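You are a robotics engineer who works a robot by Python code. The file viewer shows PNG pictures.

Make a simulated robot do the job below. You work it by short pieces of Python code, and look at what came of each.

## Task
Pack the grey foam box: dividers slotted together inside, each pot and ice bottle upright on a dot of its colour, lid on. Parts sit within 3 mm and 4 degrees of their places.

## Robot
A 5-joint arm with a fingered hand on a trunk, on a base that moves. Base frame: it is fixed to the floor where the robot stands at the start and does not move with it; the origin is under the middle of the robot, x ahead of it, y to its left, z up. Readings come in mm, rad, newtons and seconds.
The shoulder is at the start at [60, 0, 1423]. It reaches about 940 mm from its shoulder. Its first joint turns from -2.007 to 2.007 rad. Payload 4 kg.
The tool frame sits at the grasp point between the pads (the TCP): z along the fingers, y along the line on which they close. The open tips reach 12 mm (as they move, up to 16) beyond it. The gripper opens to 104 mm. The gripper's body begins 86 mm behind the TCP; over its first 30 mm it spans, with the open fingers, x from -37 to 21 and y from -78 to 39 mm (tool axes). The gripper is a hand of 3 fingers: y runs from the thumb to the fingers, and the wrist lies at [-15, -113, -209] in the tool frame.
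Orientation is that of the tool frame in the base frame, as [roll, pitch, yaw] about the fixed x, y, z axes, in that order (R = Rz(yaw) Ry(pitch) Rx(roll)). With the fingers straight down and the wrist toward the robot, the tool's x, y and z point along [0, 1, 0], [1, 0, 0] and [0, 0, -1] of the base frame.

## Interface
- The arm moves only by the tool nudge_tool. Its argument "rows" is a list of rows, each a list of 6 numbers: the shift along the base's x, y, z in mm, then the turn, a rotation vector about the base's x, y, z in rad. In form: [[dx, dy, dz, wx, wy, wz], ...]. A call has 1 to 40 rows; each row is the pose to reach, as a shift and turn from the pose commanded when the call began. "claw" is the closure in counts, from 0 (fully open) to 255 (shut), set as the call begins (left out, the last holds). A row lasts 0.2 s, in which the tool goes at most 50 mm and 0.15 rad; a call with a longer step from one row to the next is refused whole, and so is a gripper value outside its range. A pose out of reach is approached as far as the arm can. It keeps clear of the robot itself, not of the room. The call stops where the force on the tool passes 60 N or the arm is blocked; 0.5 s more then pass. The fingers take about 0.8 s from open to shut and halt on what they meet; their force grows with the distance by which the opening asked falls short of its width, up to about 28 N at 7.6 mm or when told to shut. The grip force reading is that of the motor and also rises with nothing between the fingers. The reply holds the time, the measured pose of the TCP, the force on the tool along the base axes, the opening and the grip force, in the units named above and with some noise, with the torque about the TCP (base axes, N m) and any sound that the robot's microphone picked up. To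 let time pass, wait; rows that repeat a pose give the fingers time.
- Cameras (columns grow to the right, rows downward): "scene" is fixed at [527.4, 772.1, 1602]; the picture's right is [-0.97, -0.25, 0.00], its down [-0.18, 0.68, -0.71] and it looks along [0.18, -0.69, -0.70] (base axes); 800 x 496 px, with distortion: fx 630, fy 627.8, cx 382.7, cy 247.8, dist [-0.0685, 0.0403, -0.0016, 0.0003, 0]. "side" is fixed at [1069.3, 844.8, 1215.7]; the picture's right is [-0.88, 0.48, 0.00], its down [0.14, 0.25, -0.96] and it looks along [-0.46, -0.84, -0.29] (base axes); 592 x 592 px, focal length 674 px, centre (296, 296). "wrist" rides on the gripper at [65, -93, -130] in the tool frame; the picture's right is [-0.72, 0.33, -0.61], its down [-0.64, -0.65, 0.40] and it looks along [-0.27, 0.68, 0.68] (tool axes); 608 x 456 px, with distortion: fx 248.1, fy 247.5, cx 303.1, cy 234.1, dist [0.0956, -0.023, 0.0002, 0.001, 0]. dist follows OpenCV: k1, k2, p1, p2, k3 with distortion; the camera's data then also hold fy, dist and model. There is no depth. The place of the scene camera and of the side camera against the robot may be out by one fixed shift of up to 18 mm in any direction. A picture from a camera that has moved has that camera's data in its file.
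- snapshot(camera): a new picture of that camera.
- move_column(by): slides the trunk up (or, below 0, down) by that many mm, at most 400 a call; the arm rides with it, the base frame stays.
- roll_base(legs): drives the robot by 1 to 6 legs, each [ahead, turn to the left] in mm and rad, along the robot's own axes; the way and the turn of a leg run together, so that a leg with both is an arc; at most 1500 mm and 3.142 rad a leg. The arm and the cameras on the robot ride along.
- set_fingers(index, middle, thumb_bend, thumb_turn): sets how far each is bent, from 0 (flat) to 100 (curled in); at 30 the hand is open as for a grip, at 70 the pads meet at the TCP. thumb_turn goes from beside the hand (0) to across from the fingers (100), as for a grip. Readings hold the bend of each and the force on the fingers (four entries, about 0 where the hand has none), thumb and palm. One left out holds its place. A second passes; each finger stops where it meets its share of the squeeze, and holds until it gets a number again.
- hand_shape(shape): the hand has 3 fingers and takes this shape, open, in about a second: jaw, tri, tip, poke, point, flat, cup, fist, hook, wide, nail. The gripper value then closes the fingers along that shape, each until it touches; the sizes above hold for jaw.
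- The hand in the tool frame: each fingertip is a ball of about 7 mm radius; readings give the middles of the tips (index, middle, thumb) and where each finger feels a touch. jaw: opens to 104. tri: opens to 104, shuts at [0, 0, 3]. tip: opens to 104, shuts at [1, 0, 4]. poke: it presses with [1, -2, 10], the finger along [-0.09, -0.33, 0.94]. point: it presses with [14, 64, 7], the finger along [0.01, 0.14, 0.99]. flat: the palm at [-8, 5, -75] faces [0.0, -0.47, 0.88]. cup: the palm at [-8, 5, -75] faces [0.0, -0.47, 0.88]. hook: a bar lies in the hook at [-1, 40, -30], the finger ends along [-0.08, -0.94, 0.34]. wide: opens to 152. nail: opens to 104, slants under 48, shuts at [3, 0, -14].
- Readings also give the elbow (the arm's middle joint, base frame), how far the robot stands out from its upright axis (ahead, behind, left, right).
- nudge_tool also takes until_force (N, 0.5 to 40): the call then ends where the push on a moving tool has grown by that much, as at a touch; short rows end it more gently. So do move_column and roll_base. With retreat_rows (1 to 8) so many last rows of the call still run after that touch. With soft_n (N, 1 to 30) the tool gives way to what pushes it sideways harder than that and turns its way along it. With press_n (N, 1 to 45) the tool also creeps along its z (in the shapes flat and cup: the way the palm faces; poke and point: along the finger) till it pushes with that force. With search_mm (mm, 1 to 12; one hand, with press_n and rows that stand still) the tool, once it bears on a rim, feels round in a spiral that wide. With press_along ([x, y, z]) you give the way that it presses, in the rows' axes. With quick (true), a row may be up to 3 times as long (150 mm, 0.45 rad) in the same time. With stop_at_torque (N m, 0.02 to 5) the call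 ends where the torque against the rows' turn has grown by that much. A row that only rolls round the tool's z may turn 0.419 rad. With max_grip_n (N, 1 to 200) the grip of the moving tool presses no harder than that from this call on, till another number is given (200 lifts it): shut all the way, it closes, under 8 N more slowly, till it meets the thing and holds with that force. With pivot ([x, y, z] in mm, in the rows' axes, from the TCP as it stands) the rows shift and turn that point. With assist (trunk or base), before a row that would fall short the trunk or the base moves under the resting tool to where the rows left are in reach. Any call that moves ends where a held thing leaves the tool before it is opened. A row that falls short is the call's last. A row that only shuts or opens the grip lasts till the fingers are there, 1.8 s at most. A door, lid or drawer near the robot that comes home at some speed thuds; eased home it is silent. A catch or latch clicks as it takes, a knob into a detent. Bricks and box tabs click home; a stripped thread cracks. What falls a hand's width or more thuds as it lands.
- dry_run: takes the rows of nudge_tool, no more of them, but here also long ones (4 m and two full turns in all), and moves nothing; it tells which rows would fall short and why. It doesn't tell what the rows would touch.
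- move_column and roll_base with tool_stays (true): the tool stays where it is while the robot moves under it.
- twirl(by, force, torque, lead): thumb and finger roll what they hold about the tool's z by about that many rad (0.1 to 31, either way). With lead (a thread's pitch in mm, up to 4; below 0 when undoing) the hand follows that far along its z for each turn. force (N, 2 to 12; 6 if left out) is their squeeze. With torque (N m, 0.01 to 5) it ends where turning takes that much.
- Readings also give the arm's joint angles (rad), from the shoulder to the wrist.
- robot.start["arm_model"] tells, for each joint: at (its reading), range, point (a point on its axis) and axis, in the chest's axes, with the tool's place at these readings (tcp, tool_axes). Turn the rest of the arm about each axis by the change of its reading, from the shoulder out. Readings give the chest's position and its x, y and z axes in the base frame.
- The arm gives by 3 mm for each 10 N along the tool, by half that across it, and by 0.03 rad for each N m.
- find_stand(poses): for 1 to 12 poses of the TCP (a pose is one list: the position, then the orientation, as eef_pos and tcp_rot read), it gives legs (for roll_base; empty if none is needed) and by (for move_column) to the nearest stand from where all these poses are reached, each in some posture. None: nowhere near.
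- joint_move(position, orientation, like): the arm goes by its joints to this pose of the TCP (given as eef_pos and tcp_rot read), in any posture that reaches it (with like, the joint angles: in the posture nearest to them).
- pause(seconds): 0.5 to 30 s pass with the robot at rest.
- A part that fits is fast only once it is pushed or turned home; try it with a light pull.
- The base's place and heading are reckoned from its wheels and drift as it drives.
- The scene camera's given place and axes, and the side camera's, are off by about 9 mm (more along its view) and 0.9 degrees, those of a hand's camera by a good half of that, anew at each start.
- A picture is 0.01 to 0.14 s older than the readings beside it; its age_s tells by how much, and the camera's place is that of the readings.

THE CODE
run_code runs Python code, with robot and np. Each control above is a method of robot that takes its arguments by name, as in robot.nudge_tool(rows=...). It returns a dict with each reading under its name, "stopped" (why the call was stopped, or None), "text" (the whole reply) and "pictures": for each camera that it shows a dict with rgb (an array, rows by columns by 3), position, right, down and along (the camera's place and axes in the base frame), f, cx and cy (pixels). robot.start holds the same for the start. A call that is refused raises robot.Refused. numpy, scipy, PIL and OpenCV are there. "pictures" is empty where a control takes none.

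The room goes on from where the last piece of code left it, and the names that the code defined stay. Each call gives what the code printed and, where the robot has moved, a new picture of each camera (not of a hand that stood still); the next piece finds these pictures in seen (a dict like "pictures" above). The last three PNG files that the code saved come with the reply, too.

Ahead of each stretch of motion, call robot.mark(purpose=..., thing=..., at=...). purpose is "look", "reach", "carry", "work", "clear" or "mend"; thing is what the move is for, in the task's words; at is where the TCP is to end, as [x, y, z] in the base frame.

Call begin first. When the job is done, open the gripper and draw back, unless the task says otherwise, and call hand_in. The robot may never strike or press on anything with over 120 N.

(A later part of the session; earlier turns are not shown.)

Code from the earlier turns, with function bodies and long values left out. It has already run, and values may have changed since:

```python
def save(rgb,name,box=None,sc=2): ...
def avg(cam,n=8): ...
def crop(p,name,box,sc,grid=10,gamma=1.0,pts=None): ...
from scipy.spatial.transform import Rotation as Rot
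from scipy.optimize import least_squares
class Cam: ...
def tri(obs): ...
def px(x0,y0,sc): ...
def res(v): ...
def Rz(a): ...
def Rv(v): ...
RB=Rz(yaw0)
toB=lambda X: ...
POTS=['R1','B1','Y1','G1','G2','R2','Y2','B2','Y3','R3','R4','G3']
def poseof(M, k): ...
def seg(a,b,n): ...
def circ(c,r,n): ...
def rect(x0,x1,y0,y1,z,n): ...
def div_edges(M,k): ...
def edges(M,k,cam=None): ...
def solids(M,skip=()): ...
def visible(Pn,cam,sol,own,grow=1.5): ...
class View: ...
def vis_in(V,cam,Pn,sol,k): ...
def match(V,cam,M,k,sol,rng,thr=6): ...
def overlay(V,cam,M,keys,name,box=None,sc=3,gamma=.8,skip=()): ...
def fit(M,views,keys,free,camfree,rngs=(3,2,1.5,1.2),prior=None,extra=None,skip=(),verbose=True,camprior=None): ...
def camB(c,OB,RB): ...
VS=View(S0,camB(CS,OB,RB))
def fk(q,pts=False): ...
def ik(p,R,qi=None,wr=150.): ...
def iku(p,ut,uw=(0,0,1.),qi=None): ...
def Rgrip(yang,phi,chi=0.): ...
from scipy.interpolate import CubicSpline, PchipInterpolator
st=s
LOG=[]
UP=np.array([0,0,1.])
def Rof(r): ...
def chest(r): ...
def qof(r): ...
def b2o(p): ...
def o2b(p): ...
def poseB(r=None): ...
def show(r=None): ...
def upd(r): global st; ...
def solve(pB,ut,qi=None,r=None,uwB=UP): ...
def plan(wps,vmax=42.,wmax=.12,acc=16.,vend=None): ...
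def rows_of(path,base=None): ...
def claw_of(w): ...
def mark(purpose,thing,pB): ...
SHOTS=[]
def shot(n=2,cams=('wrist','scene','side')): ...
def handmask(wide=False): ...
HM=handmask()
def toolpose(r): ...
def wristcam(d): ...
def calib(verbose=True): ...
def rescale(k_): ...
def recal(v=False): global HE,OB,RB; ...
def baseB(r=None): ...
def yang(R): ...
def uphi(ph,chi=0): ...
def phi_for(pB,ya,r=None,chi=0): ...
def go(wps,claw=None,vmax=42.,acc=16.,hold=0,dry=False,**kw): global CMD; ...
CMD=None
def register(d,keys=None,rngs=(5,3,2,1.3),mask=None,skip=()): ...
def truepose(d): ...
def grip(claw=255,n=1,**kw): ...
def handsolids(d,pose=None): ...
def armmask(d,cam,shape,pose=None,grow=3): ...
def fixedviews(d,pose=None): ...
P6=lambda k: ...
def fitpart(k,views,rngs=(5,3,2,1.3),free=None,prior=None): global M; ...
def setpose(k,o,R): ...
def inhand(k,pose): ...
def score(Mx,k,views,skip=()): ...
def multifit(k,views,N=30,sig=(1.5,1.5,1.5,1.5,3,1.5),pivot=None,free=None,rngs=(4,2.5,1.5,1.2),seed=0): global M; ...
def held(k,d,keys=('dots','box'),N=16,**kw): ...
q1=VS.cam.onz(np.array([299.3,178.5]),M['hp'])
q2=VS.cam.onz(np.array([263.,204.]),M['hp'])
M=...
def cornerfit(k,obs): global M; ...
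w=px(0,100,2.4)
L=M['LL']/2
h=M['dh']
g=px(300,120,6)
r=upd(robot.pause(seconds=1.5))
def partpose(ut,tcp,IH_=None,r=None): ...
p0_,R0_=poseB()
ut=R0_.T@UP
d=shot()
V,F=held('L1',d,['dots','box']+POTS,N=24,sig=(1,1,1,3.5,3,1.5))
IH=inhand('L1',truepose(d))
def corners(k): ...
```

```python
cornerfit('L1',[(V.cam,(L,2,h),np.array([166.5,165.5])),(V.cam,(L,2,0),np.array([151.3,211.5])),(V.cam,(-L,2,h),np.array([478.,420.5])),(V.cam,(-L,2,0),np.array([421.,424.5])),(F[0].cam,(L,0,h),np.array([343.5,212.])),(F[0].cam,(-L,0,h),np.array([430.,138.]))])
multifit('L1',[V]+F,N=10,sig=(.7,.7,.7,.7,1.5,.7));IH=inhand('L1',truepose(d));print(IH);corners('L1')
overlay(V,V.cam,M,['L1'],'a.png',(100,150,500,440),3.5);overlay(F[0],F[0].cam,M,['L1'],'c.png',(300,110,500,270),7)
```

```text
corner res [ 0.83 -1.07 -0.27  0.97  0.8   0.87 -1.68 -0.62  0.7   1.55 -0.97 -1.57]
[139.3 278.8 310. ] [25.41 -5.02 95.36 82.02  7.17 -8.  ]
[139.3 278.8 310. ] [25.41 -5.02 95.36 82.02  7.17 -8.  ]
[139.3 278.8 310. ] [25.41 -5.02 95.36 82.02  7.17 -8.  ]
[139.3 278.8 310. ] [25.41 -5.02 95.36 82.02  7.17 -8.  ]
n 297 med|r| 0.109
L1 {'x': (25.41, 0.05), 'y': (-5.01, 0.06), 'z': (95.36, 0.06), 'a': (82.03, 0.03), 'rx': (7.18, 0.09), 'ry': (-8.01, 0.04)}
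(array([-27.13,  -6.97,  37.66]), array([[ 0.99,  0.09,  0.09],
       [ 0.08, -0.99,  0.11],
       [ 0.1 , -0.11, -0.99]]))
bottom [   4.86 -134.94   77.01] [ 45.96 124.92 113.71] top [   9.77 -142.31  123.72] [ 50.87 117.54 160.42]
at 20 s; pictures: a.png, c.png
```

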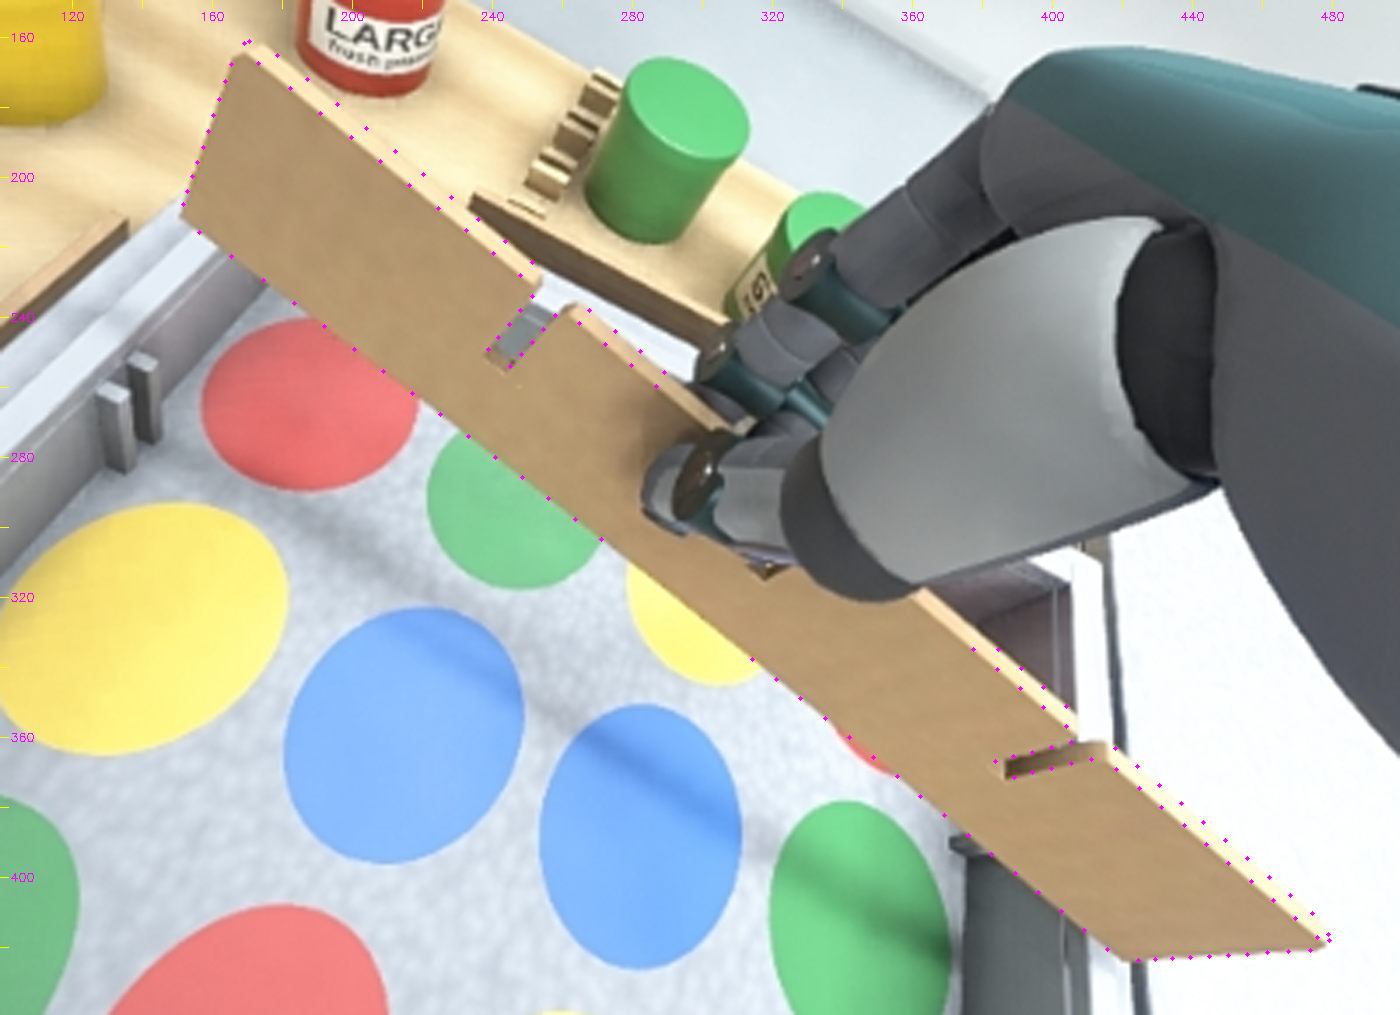

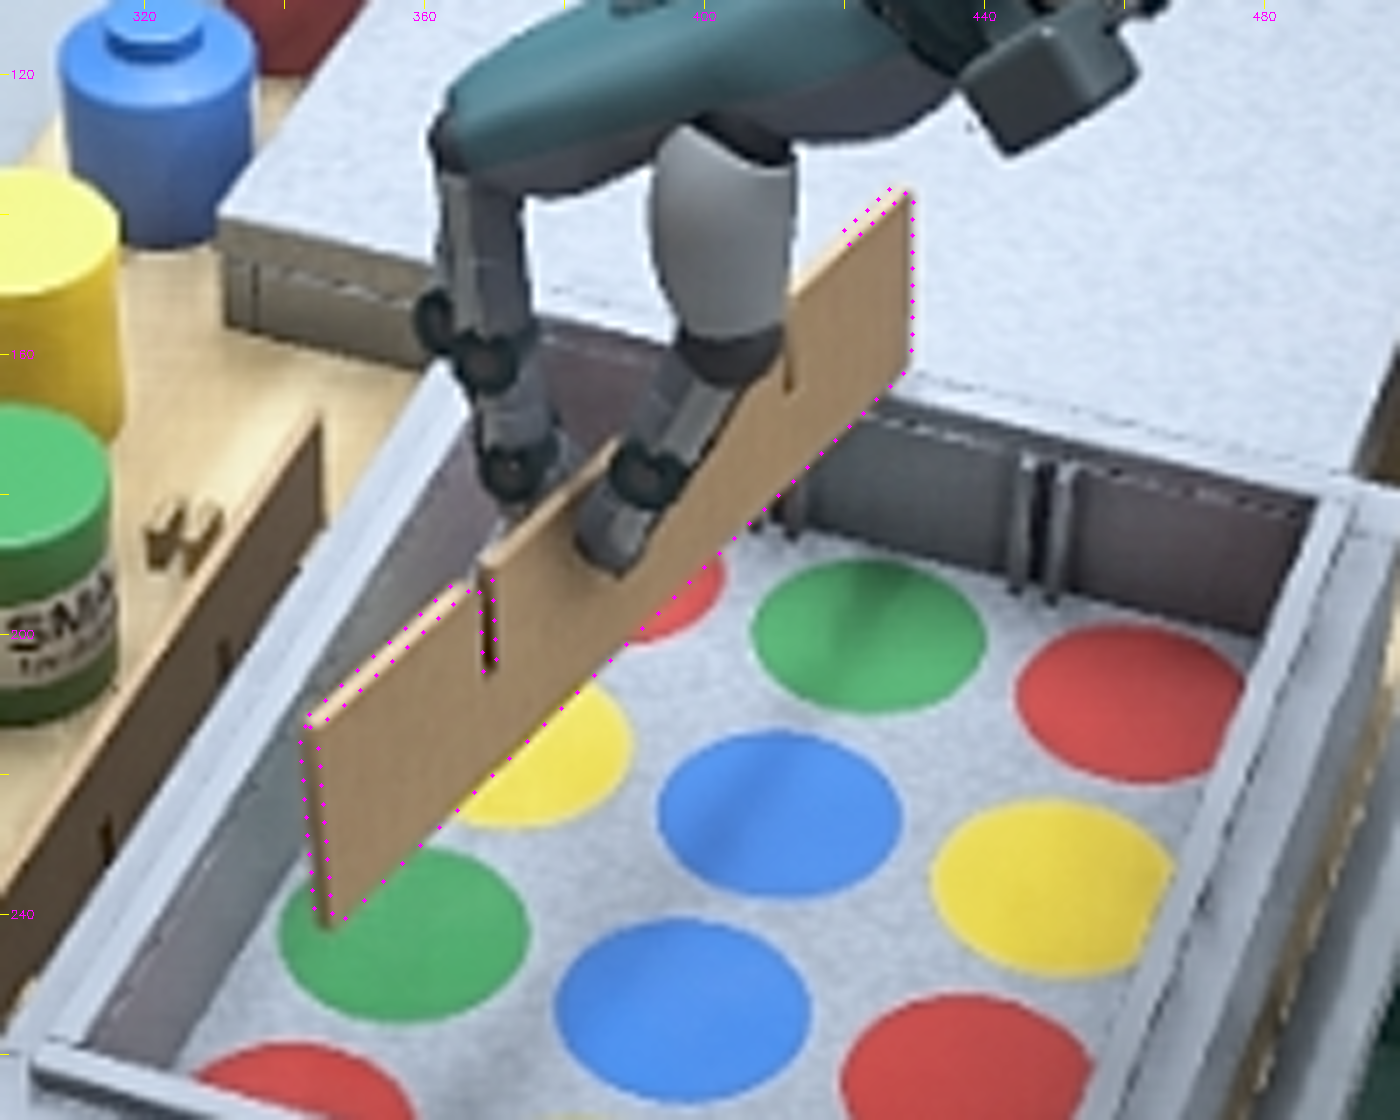

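```python
M,_=fit(M,[V]+F,['L1'],P6('L1')+['dt','LL','dh','sw'],[],rngs=(1.5,1.2,1));print({k:round(M[k],2) for k in('dt','LL','dh','sw')});IH=inhand('L1',truepose(d))
DYAW=0.
def sync(d):
    global CMD,DYAW
    p,R=truepose(d);a,b,q,e=solve(p,R.T@UP,qof(st));CMD=(a,b);DYAW=Rot.from_matrix(R@(RB.T@b).T).as_rotvec()[2];print('true',p,'dyaw %.2f'%np.degrees(DYAW))
_poseB=poseB
def cur():
    return (o2b(CMD[0]),RB.T@CMD[1]) if CMD is not None else _poseB()
def plan(wps,vmax=42.,wmax=.12,acc=16.):
    p,R=cur();P_=[p];U=[R.T@UP]
    for w in wps:
        P_.append(np.array(w[0],float));U.append(U[-1] if w[1] is None else np.array(w[1],float))
    P_=np.array(P_);U=np.array(U);d=np.r_[0,np.cumsum(np.maximum(np.linalg.norm(np.diff(P_,axis=0),axis=1),1e-3+200*np.linalg.norm(np.diff(U,axis=0),axis=1)))]
    fp=PchipInterpolator(d,P_);fu=PchipInterpolator(d,U)
    n=int(np.clip(d[-1]/8,4,110));ss=np.linspace(0,d[-1],n+1);q=qof(st);PP=[];RR=[];emax=0
    for x in ss:
        u=fu(x);a,b,q,e=solve(fp(x),u/np.linalg.norm(u),q);PP.append(a);RR.append(b);emax=max(emax,e) if x>0 else 0
    PP=np.array(PP);ds=np.maximum(np.linalg.norm(np.diff(PP,axis=0),axis=1),[np.linalg.norm(Rot.from_matrix(RR[i+1]@RR[i].T).as_rotvec())*vmax/wmax for i in range(n)])+1e-9
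    S=np.r_[0,np.cumsum(ds)];g=np.linspace(0,S[-1],400);gm=(g[1:]+g[:-1])/2
    vel=np.minimum(vmax,np.minimum(np.sqrt(2*acc*gm),np.sqrt(2*acc*(S[-1]-gm))));T=np.r_[0,np.cumsum(np.diff(g)/vel)]
    N=max(1,int(np.ceil(T[-1])));xs=np.interp(np.interp(np.arange(1,N+1)/N*T[-1],T,g),S,ss)
    out=[];q=qof(st)
    for x in xs:
        u=fu(x);a,b,q,e=solve(fp(x),u/np.linalg.norm(u),q);out.append((a,b,q))
    plan.err=emax;return out
def aim(center,yaw,pitch=0.,lean=0.,w=(20,1.,.5),r=None,ih=None,verbose=True):
    "TCP and up vector that put the held part's bottom centre at center"
    ih=ih or IH;center=np.array(center,float);memo={'q':None if r else qof(st)}
    def ev(x):
        Rp=Rv([np.radians(x[0]),0,0])@Rv([0,np.radians(x[1]),0]);ut=ih[1]@Rp.T@UP
        Rb=Rz(np.radians(yaw))@Rp@ih[1].T
        for i in range(2):
            tcp=center-Rb@ih[0];a,b,q,e=solve(tcp,ut,memo['q'],r=r);Rb=Rz(DYAW)@RB.T@b
        ya=np.degrees(Rot.from_matrix(Rb@ih[1]).as_euler('ZXY')[0]);return center-Rb@ih[0],ut,(ya-yaw+180)%360-180,q,e
    o=least_squares(lambda x:[w[0]*ev(x)[2],w[1]*(x[1]-pitch),w[2]*(x[0]-lean)],[lean,pitch],diff_step=None,x_scale=1.,method='lm')
    tcp,ut,ye,q,e=ev(o.x)
    if verbose: print('aim tcp',tcp,'lean,pitch',o.x,'yaw err %.2f'%ye,'q',q,'e %.2f'%e)
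    aim.last=(o.x[0],o.x[1],ye);return tcp,ut
sync(d)
for X in(34,-34): tcp,ut=aim((X,.8,76),90,pitch=-1.5)
```

```text
n 295 med|r| 0.1
{'dt': np.float64(4.17), 'LL': np.float64(265.94), 'dh': np.float64(47.82), 'sw': np.float64(5.47)}
true [ 33.83  11.75 138.38] dyaw 0.09
aim tcp [ 36.23  21.99 118.06] lean,pitch [ 2.18 -3.51] yaw err 0.00 q [-0.14  0.48  2.3  -0.37  0.23] e 0.00
aim tcp [-30.26  21.04 118.42] lean,pitch [ 4.2 -4.8] yaw err 0.01 q [-0.17  0.38  2.49 -0.44  0.28] e 0.00
at 20 s; pictures: none, as the robot has not moved
```

```python
tcp,ut=aim((34,1.0,78),90.3,pitch=-3,w=(20,1,1))
mark('carry','long divider',tcp)
go([(tcp,ut)],vmax=14,acc=8,hold=1)
d=shot();V,F=held('L1',d,['dots','box']+POTS,N=10,sig=(1,1,1,1.5,2,1));IH=inhand('L1',truepose(d));sync(d);corners('L1')
overlay(V,V.cam,M,['L1','box'],'a.png',(100,150,520,440),3.5)
```

```text
aim tcp [ 34.67  21.98 120.22] lean,pitch [ 0.21 -3.81] yaw err 0.00 q [-0.14  0.48  2.32 -0.43  0.23] e 0.00
t 21.0 stop: None | B [ 35.81  19.45 120.03] yang 4.00 up_t [ 0.16  0.11 -0.98] F [0.5, -1.0, -0.8] open 0.0 gf 10.0 ff [7.2, 1.8, 0.1, 0.0, 9.0, 0.0]
   err [ 1.14 -2.53 -0.19] [ 0.04  1.05 -3.14]
n 781 med|r| 0.167
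pnp-odo [-0.61  2.    0.83] [2.1  0.91 0.92] sd [0.1  0.08 0.08 0.28 0.45 0.14]
[139.06 274.51 301.  ] [34.87 -0.52 78.37 91.16 -0.31 -3.22]
[138.63 274.08 301.  ] [34.85 -0.52 78.41 91.14 -0.31 -3.2 ]
[138.63 274.08 301.  ] [34.85 -0.52 78.41 91.14 -0.31 -3.2 ]
[138.63 274.08 301.  ] [34.85 -0.52 78.41 91.14 -0.32 -3.2 ]
n 293 med|r| 0.102
L1 {'x': (34.85, 0.05), 'y': (-0.53, 0.06), 'z': (78.41, 0.06), 'a': (91.14, 0.02), 'rx': (-0.32, 0.09), 'ry': (-3.2, 0.03)}
true [ 35.12  21.81 120.67] dyaw 0.07
bottom [  37.52 -133.26   70.99] [ 32.18 132.21  85.82] top [  37.31 -135.93  118.73] [ 31.96 129.54 133.56]
at 21 s; pictures: scene, wrist, side, a.png
```

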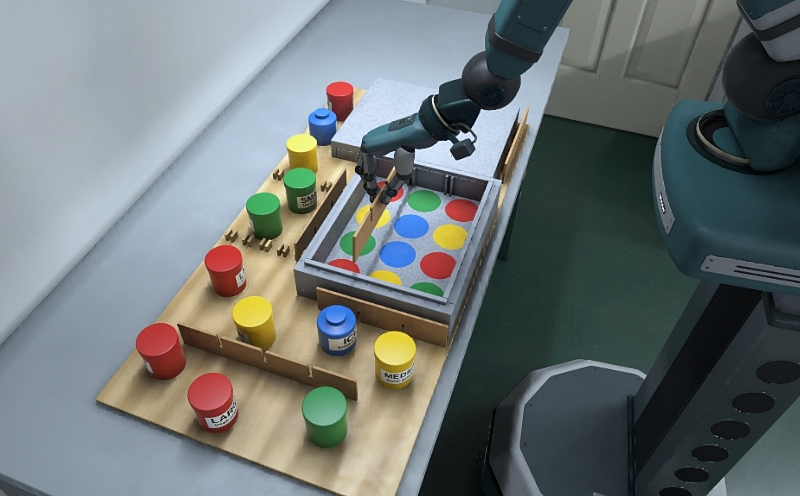

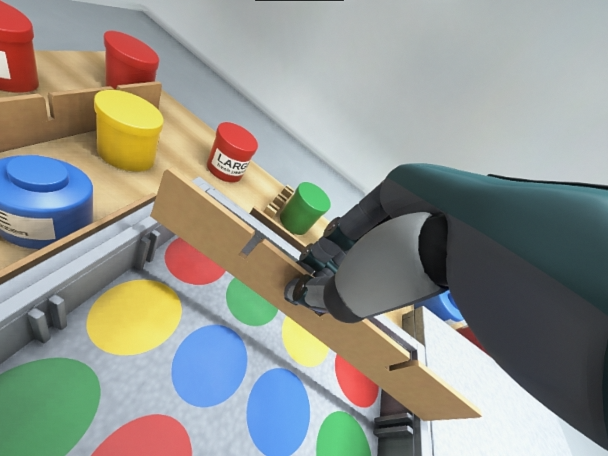

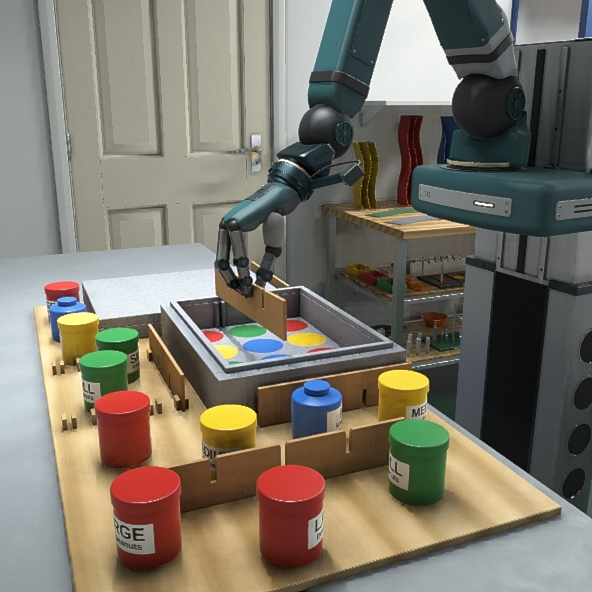

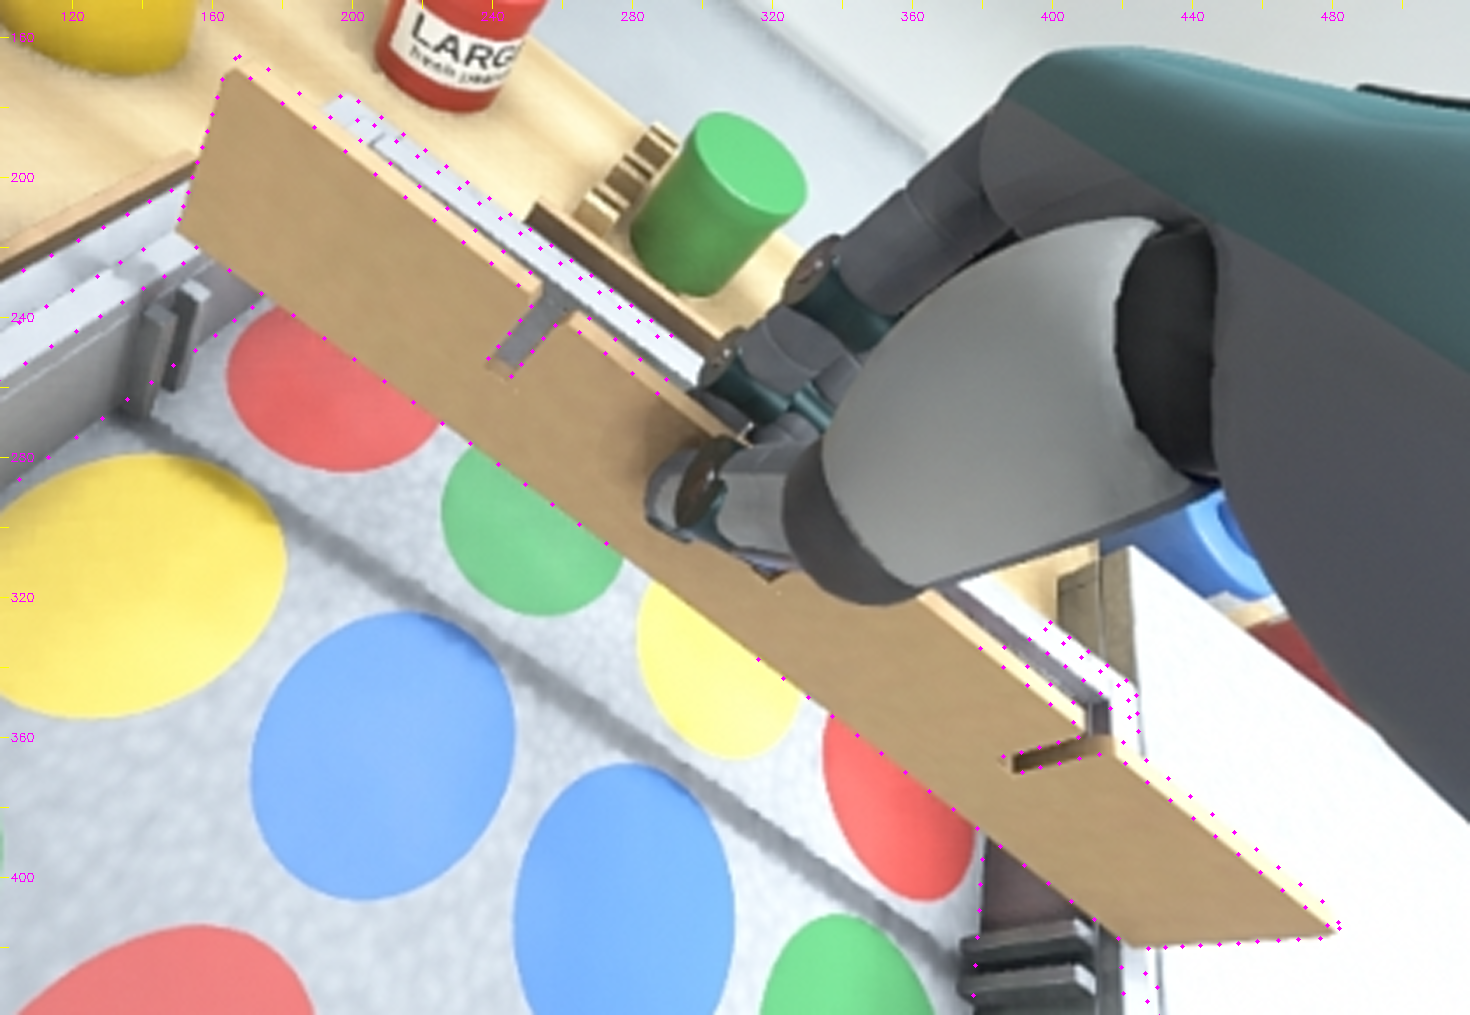

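```python
_edges=edges
def edges(M,k,cam=None):
    if k!='ribs': return _edges(M,k,cam)
    E=[]
    for sy in(-1,1):
        for sx in(-1,1):
            gx=sx*M['gx']+M['g0']
            for sg in(-1,1):
                x0,x1=sorted((gx+sg*M['gw']/2,gx+sg*(M['gw']/2+M['ribw'])));y0,y1=sorted((sy*M['iy'],sy*(M['iy']-M['ribd'])))
                E+=rect(x0,x1,y0,y1,M['ribz'],2)
                for x in(x0,x1): E.append(seg((x,sy*(M['iy']-M['ribd']),M['zf']+3),(x,sy*(M['iy']-M['ribd']),M['ribz']-2),8))
    return np.vstack([e[0] for e in E]),np.vstack([e[1] for e in E])
_visible=visible
def visible(Pn,cam,sol,own,grow=1.5): return _visible(Pn,cam,sol,'box' if own=='ribs' else own,grow)
M.update(gx=34.,g0=0.,gw=6.,ribw=3.7,ribd=4.8,ribz=56.5)
V3=View(SHOTS[3]['wrist'],SHOTS[3]['pnp'],HM)
for vs in ([V],[V3],[V,V3]):
    m,_=fit(M,vs,['ribs'],['gx','g0','gw','ribw','ribd','ribz'],[],rngs=(2,1.5,1.2),skip=() if vs[0] is V else('L1',));print({k:round(m[k],2) for k in('gx','g0','gw','ribw','ribd','ribz')})
M=m;overlay(V,V.cam,M,['ribs'],'a.png',(20,215,180,350),8);overlay(V,V.cam,M,['ribs','L1'],'b.png',(360,340,500,450),9)
```

```text
n 142 med|r| 0.176
{'gx': np.float64(33.95), 'g0': np.float64(-0.04), 'gw': np.float64(5.9), 'ribw': np.float64(3.56), 'ribd': np.float64(5.84), 'ribz': np.float64(58.99)}
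n 144 med|r| 0.176
{'gx': np.float64(33.97), 'g0': np.float64(-0.04), 'gw': np.float64(5.87), 'ribw': np.float64(3.55), 'ribd': np.float64(5.94), 'ribz': np.float64(58.93)}
n 281 med|r| 0.179
{'gx': np.float64(33.96), 'g0': np.float64(-0.04), 'gw': np.float64(5.89), 'ribw': np.float64(3.55), 'ribd': np.float64(5.88), 'ribz': np.float64(58.93)}
at 21 s; pictures: a.png, b.png
```

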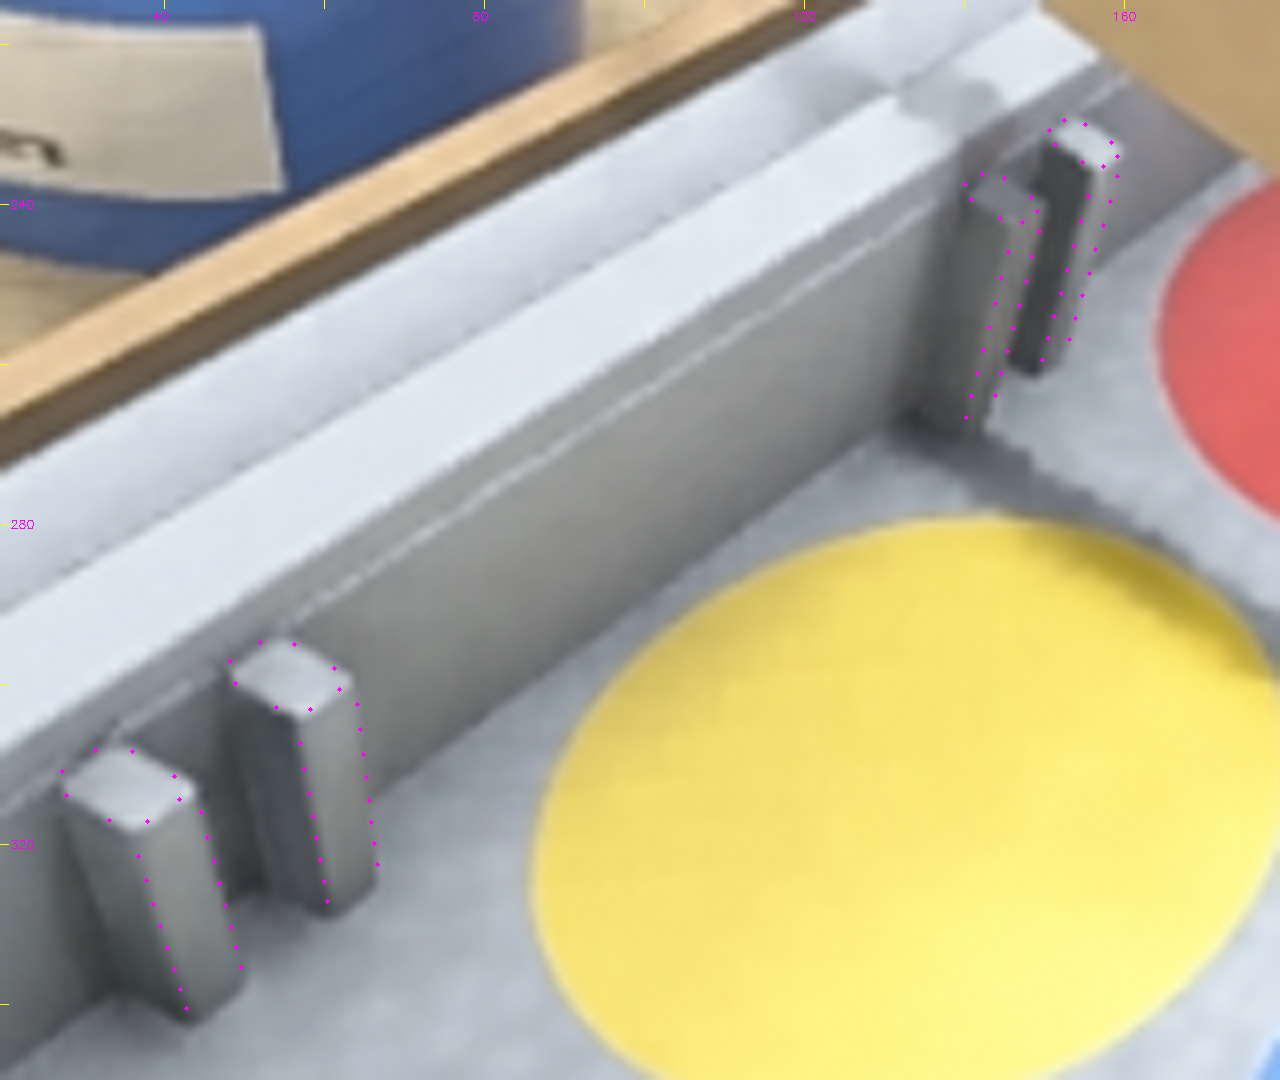

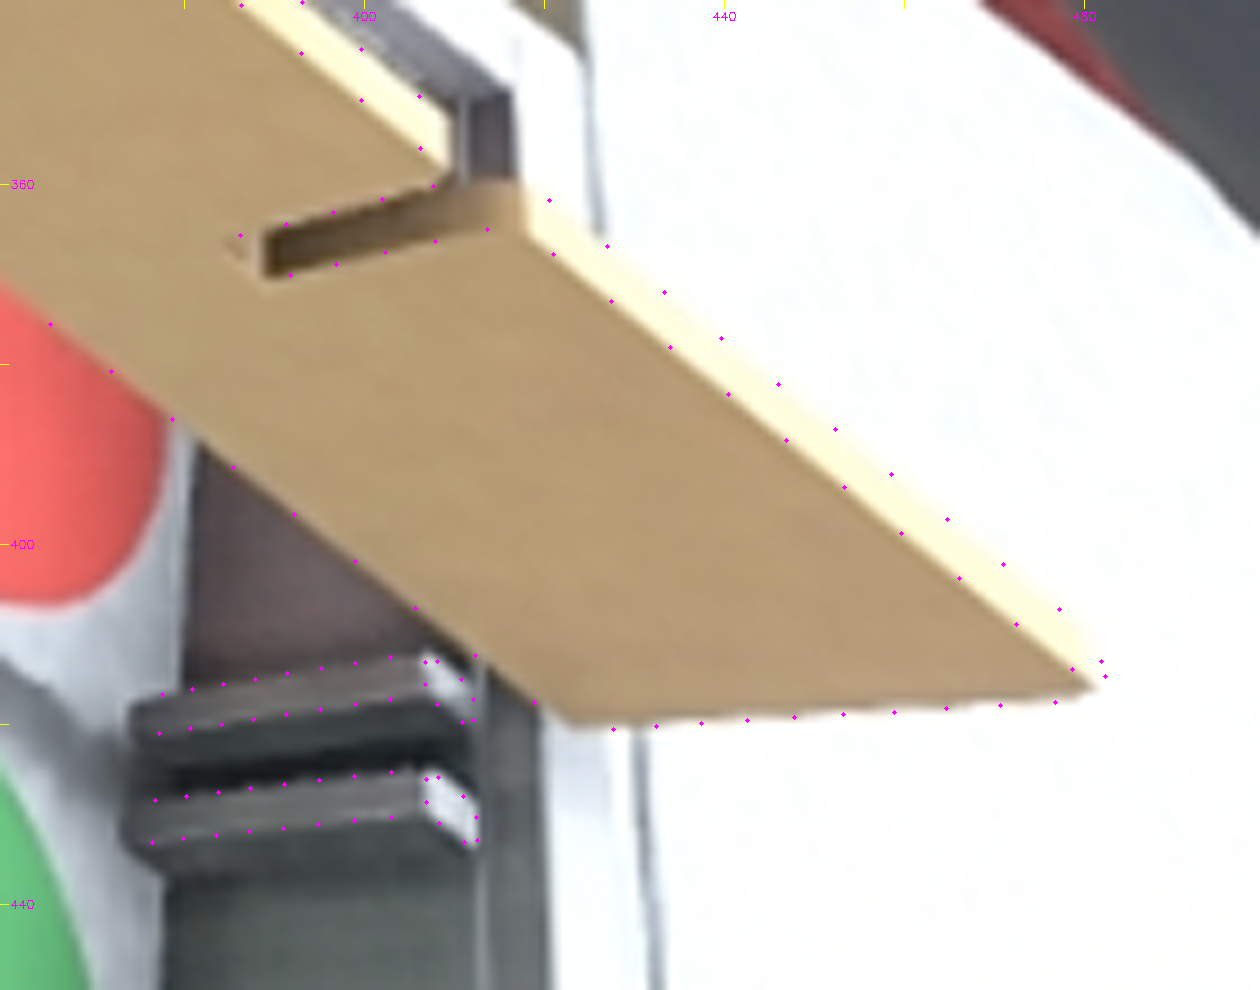

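```python
p0_,R0_=cur()
go([(p0_+[-3.5,.7,-3],None),(p0_+[-3.5,.7,-10],None),(p0_+[-3.5,.7,-16],None),(p0_+[-.4,.5,-18],None)],vmax=4,acc=3,hold=1)
def look(k,keys=None,N=8,sig=(.7,.7,.7,1,1.5,1),box=(100,150,520,456)):
    global IH,V,F,d
    d=shot();V,F=held(k,d,keys or ['dots','box','ribs']+POTS,N=N,sig=sig);IH=inhand(k,truepose(d));sync(d);corners(k)
    overlay(V,V.cam,M,[k,'ribs'],'a.png',box,3.3)
look('L1')
```

```text
t 22.6 stop: None | B [ 35.32  21.2  102.23] yang 4.36 up_t [ 0.16  0.11 -0.98] F [-0.4, 0.5, 0.1] open 0.0 gf 9.8 ff [7.3, 2.1, 0.0, 0.0, 9.6, 0.0]
   err [ 0.61 -1.11 -0.45] [-3.18 -0.03  5.2 ]
n 856 med|r| 0.179
pnp-odo [-0.83  2.25  0.09] [-1.   -1.06 -0.19] sd [0.07 0.07 0.07 0.27 0.39 0.13]
[139.97 276.77 304.  ] [34.9  -1.   61.37 92.86  0.17 -0.81]
[139.92 276.72 304.  ] [34.89 -0.98 61.37 92.85  0.18 -0.81]
[ 66.68 202.58 302.  ] [34.83 -0.31 59.48 92.82  0.33 -1.96]
[ 64.2 201.9 306. ] [33.86 -0.66 60.45 92.32  0.31 -1.39]
n 297 med|r| 0.109
L1 {'x': (34.9, 0.05), 'y': (-1.0, 0.06), 'z': (61.38, 0.06), 'a': (92.86, 0.02), 'rx': (0.16, 0.09), 'ry': (-0.82, 0.03)}
true [ 34.62  23.31 102.47] dyaw -0.09
bottom [  41.51 -133.79   59.49] [ 28.29 131.79  63.27] top [  41.68 -134.46  107.3 ] [ 28.45 131.12 111.08]
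at 23 s; pictures: scene, wrist, side, a.png
```

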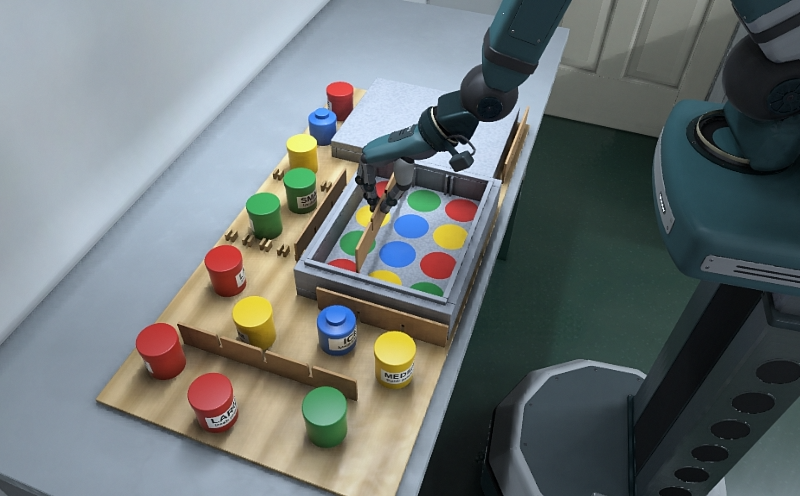

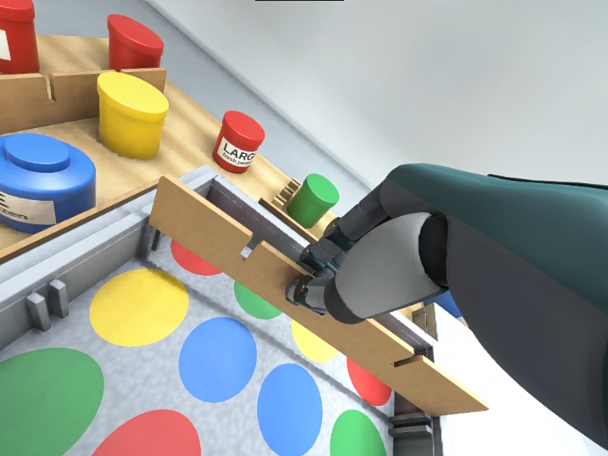

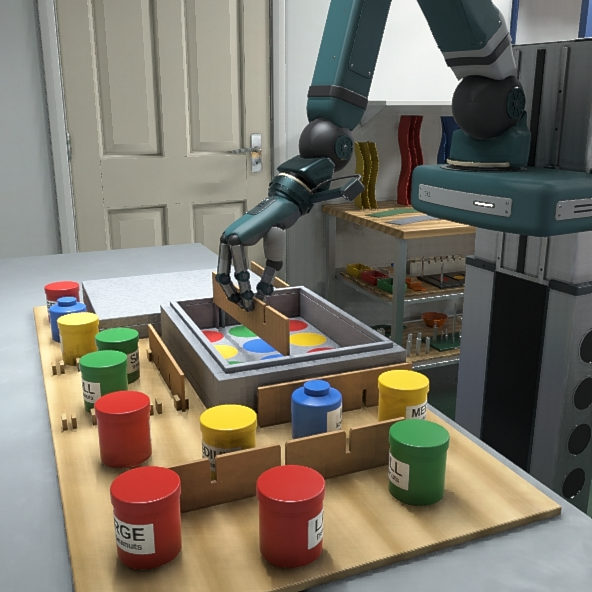

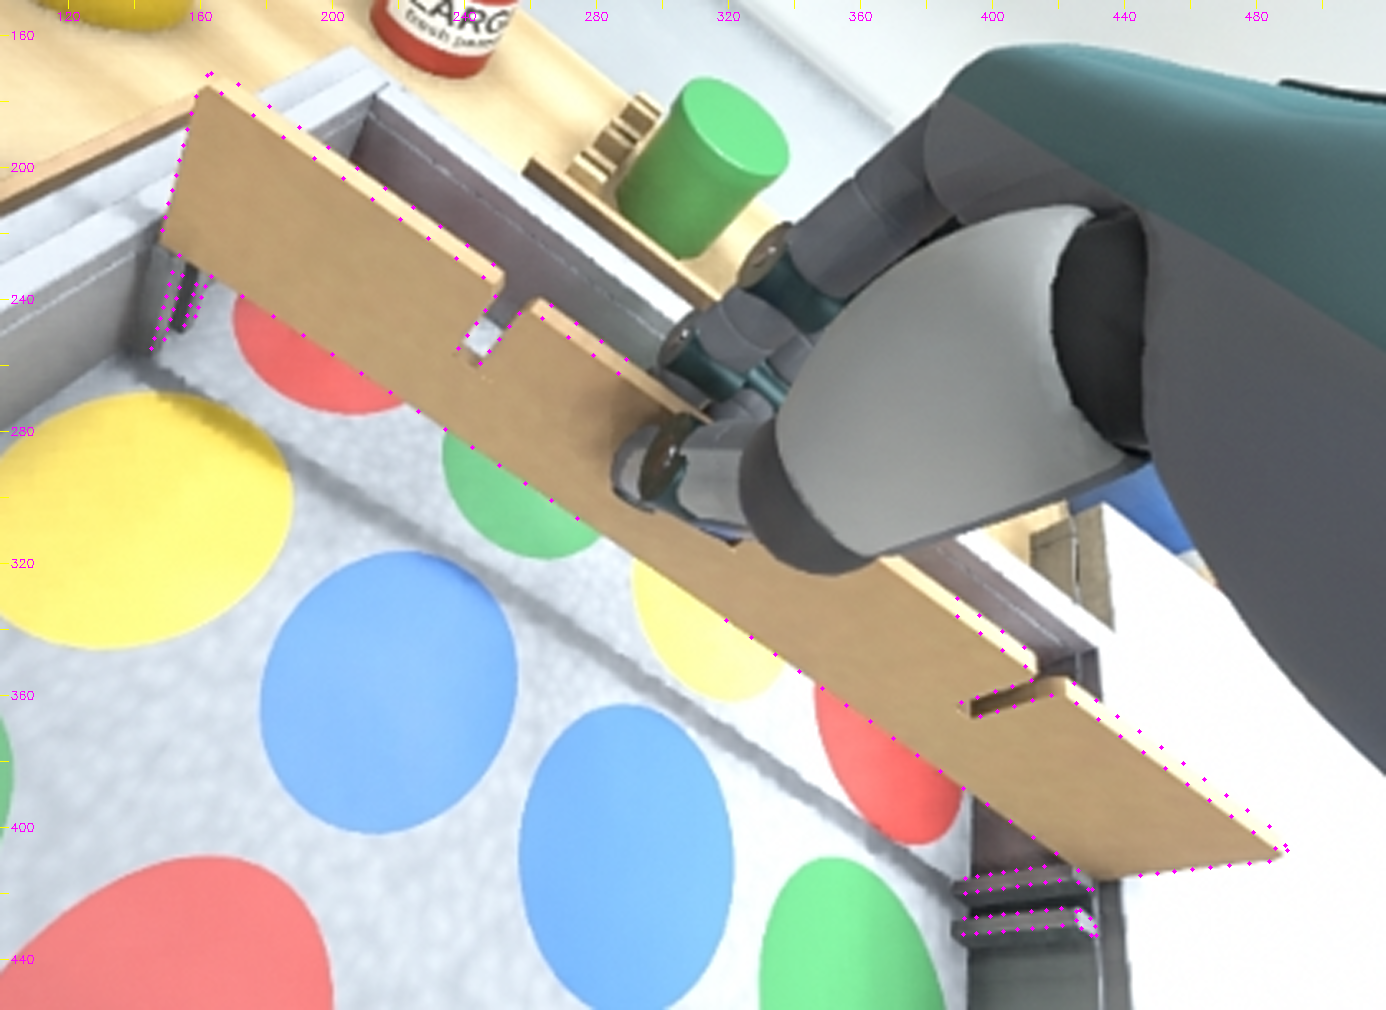

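```python
def aimcorner(corner,sgn,k,yaw,pitch,**kw):
    "place the bottom corner at the sgn end"
    L=(M['LL'] if k[0]=='L' else M['LS'])/2;c=np.array(corner,float)
    aim(c-sgn*L*Rz(np.radians(yaw))[:,0],yaw,pitch,verbose=False,**kw);le,pi,ye=aim.last
    R=Rz(np.radians(yaw+ye))@Rv([np.radians(le),0,0])@Rv([0,np.radians(pi),0])
    return aim(c-sgn*L*R[:,0],yaw,pitch,**kw)
t1,u1=aimcorner((34,-132.7,57.5),-1,'L1',90,-3,w=(20,1,2))
mark('mend','long divider',t1+[0,0,-6])
go([(t1,u1),(t1+[-2,0,-2.5],u1),(t1+[0,0,-6],u1)],vmax=4,acc=3,hold=1)
look('L1')
```

```text
aim tcp [ 34.84  22.44 107.59] lean,pitch [ 0.03 -3.4 ] yaw err 0.00 q [-0.14  0.52  2.33 -0.49  0.29] e 0.00
t 23.9 stop: None | B [ 35.48  20.71 102.03] yang 1.14 up_t [ 0.2   0.11 -0.97] F [-0.2, 0.8, 0.5] open 0.0 gf 9.7 ff [7.4, 1.9, 0.1, 0.1, 9.3, 0.1]
   err [ 0.64 -1.73  0.44] [ 2.22 -0.56 -2.56]
n 848 med|r| 0.238
pnp-odo [-0.95  3.03 -0.76] [-1.05 -2.46 -1.42] sd [0.08 0.08 0.08 0.29 0.42 0.15]
[ 14.19 148.29 298.  ] [33.79 -0.02 59.81 92.33  3.02 -1.8 ]
[ -5.6 131.2 304. ] [31.84  0.45 58.06 91.17  2.32 -2.71]
[ -9.52 124.58 298.  ] [34.    0.07 59.91 91.53  2.54 -2.28]
[-11.18 124.72 302.  ] [32.07  0.44 58.2  91.05  2.23 -2.74]
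n 203 med|r| 0.353
L1 {'x': (33.88, 0.1), 'y': (-0.1, 0.08), 'z': (59.91, 0.09), 'a': (92.42, 0.04), 'rx': (3.08, 0.18), 'ry': (-1.73, 0.06)}
true [ 34.79  23.46 101.58] dyaw -0.32
bottom [  39.26 -132.9    55.9 ] [ 28.5  132.7   63.93] top [  41.89 -134.24  103.62] [ 31.13 131.36 111.65]
at 24 s; pictures: scene, wrist, side, a.png
```

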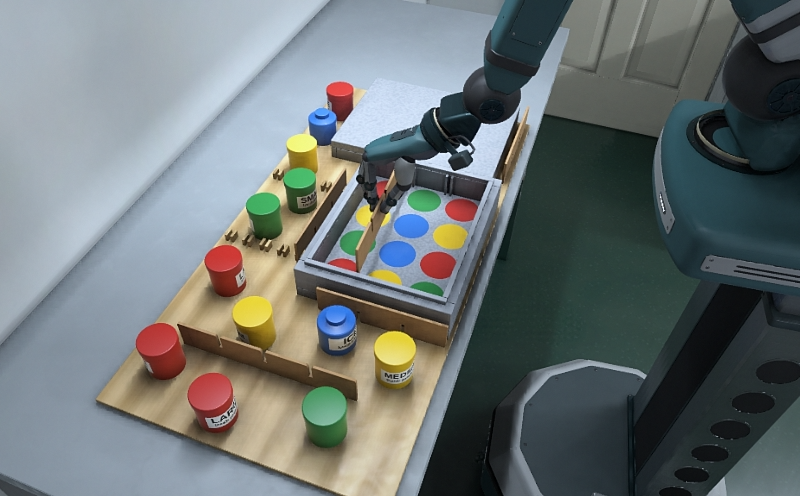

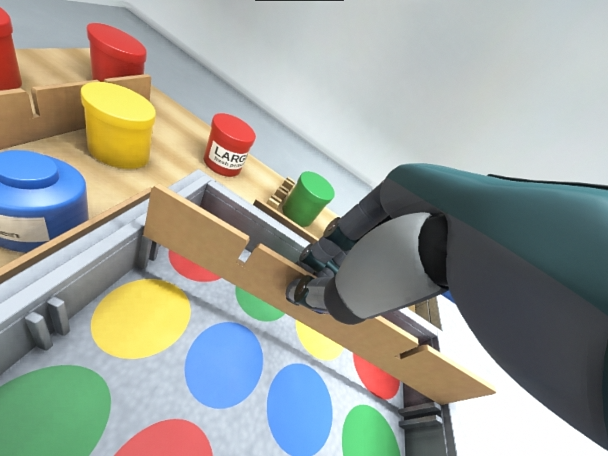

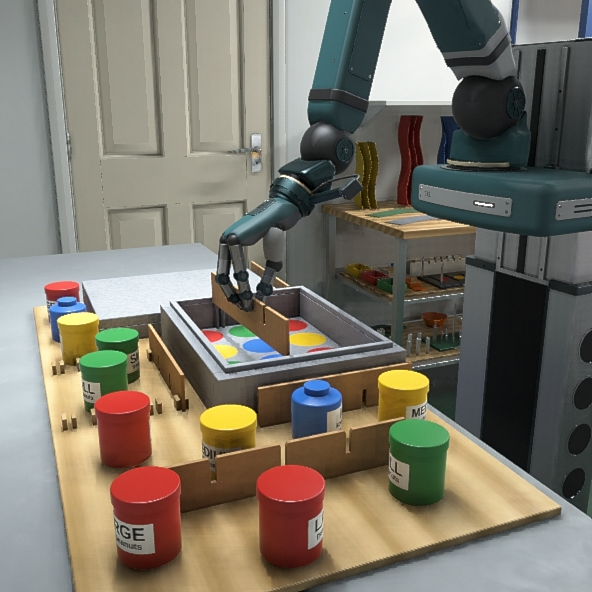

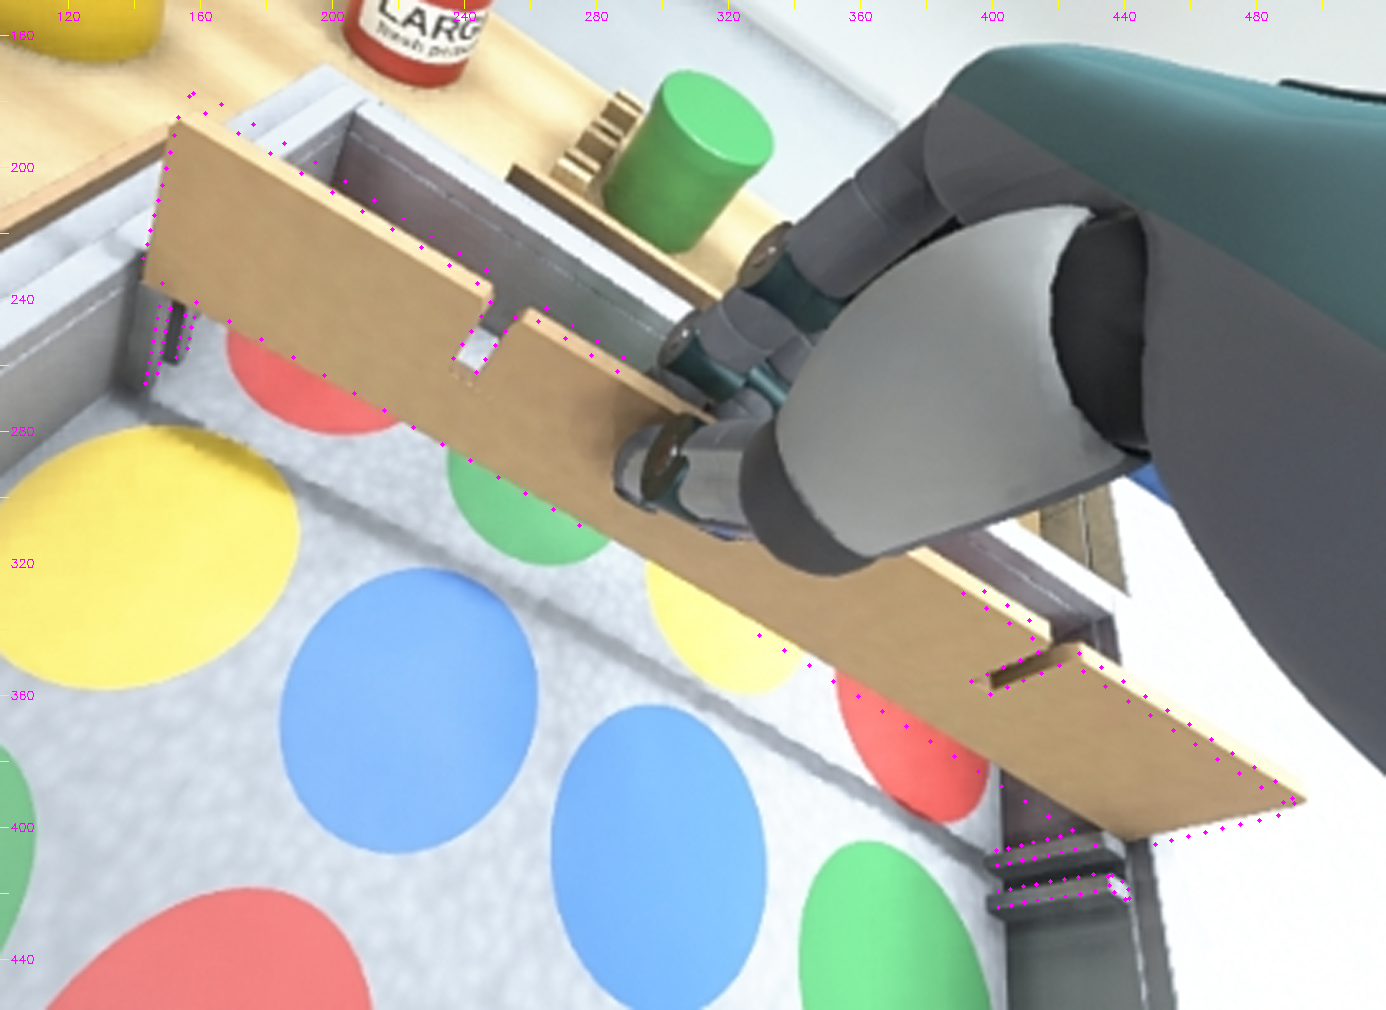

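```python
M.update(zip(P6('L1'),[34.9,-1,61,np.radians(92.9),0,np.radians(-.5)]))
multifit('L1',[V]+F,N=10,sig=(.7,.7,.7,.7,1.5,.7));IH=inhand('L1',truepose(d));corners('L1');print(IH,st['fingertips'],st['touch'])
for l in LOG[-6:]: print(l['time'],l['fingertips'],l['finger forces'])
overlay(V,V.cam,M,['L1','ribs'],'a.png',(100,150,520,456),3.3)
```

```text
[131.13 265.68 299.  ] [35.12 -1.17 60.68 93.13  0.75 -0.53]
[131.13 265.68 299.  ] [35.12 -1.17 60.68 93.13  0.75 -0.53]
[131.13 265.68 299.  ] [35.12 -1.17 60.68 93.13  0.75 -0.53]
[131.13 265.68 299.  ] [35.13 -1.17 60.68 93.13  0.75 -0.53]
n 291 med|r| 0.121
L1 {'x': (35.12, 0.06), 'y': (-1.17, 0.06), 'z': (60.68, 0.06), 'a': (93.13, 0.02), 'rx': (0.75, 0.09), 'ry': (-0.53, 0.04)}
bottom [  42.34 -133.94   59.45] [ 27.91 131.6   61.91] top [  42.99 -134.34  107.26] [ 28.55 131.19 109.72]
(array([-32.35,  -4.88,  34.77]), array([[ 0.98, -0.01,  0.19],
       [-0.03, -0.99,  0.13],
       [ 0.19, -0.13, -0.97]])) [[5.1, 5.3, 5.4], [-12.0, 6.1, 3.8], [-0.7, -9.3, 3.2]] [[5.2, -0.7, 3.9], [-10.9, 1.8, 2.8], [-0.1, -2.9, 2.4]]
17.0 [[7.3, 4.5, 4.6], [-10.5, 7.0, 4.2], [-0.6, -6.7, 1.9]] [17.9, 9.8, 0.1, 0.0, 27.7, 0.1]
18.5 [[7.3, 4.5, 4.6], [-9.9, 6.9, 3.4], [0.3, -6.7, 2.2]] [18.1, 9.4, 0.0, 0.0, 27.5, 0.1]
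19.6 [[6.7, 5.7, 5.9], [-11.3, 5.3, 3.2], [2.9, -9.4, 4.1]] [8.2, 2.1, 0.0, 0.0, 10.3, 0.0]
21.0 [[5.1, 5.3, 5.4], [-11.3, 5.3, 3.2], [1.8, -9.6, 3.3]] [7.2, 1.8, 0.1, 0.0, 9.0, 0.0]
22.6 [[5.1, 5.3, 5.4], [-11.2, 6.0, 3.0], [1.8, -9.6, 3.3]] [7.3, 2.1, 0.0, 0.0, 9.6, 0.0]
23.9 [[5.1, 5.3, 5.4], [-12.0, 6.1, 3.8], [-0.7, -9.3, 3.2]] [7.4, 1.9, 0.1, 0.1, 9.3, 0.1]
at 24 s; pictures: a.png
```

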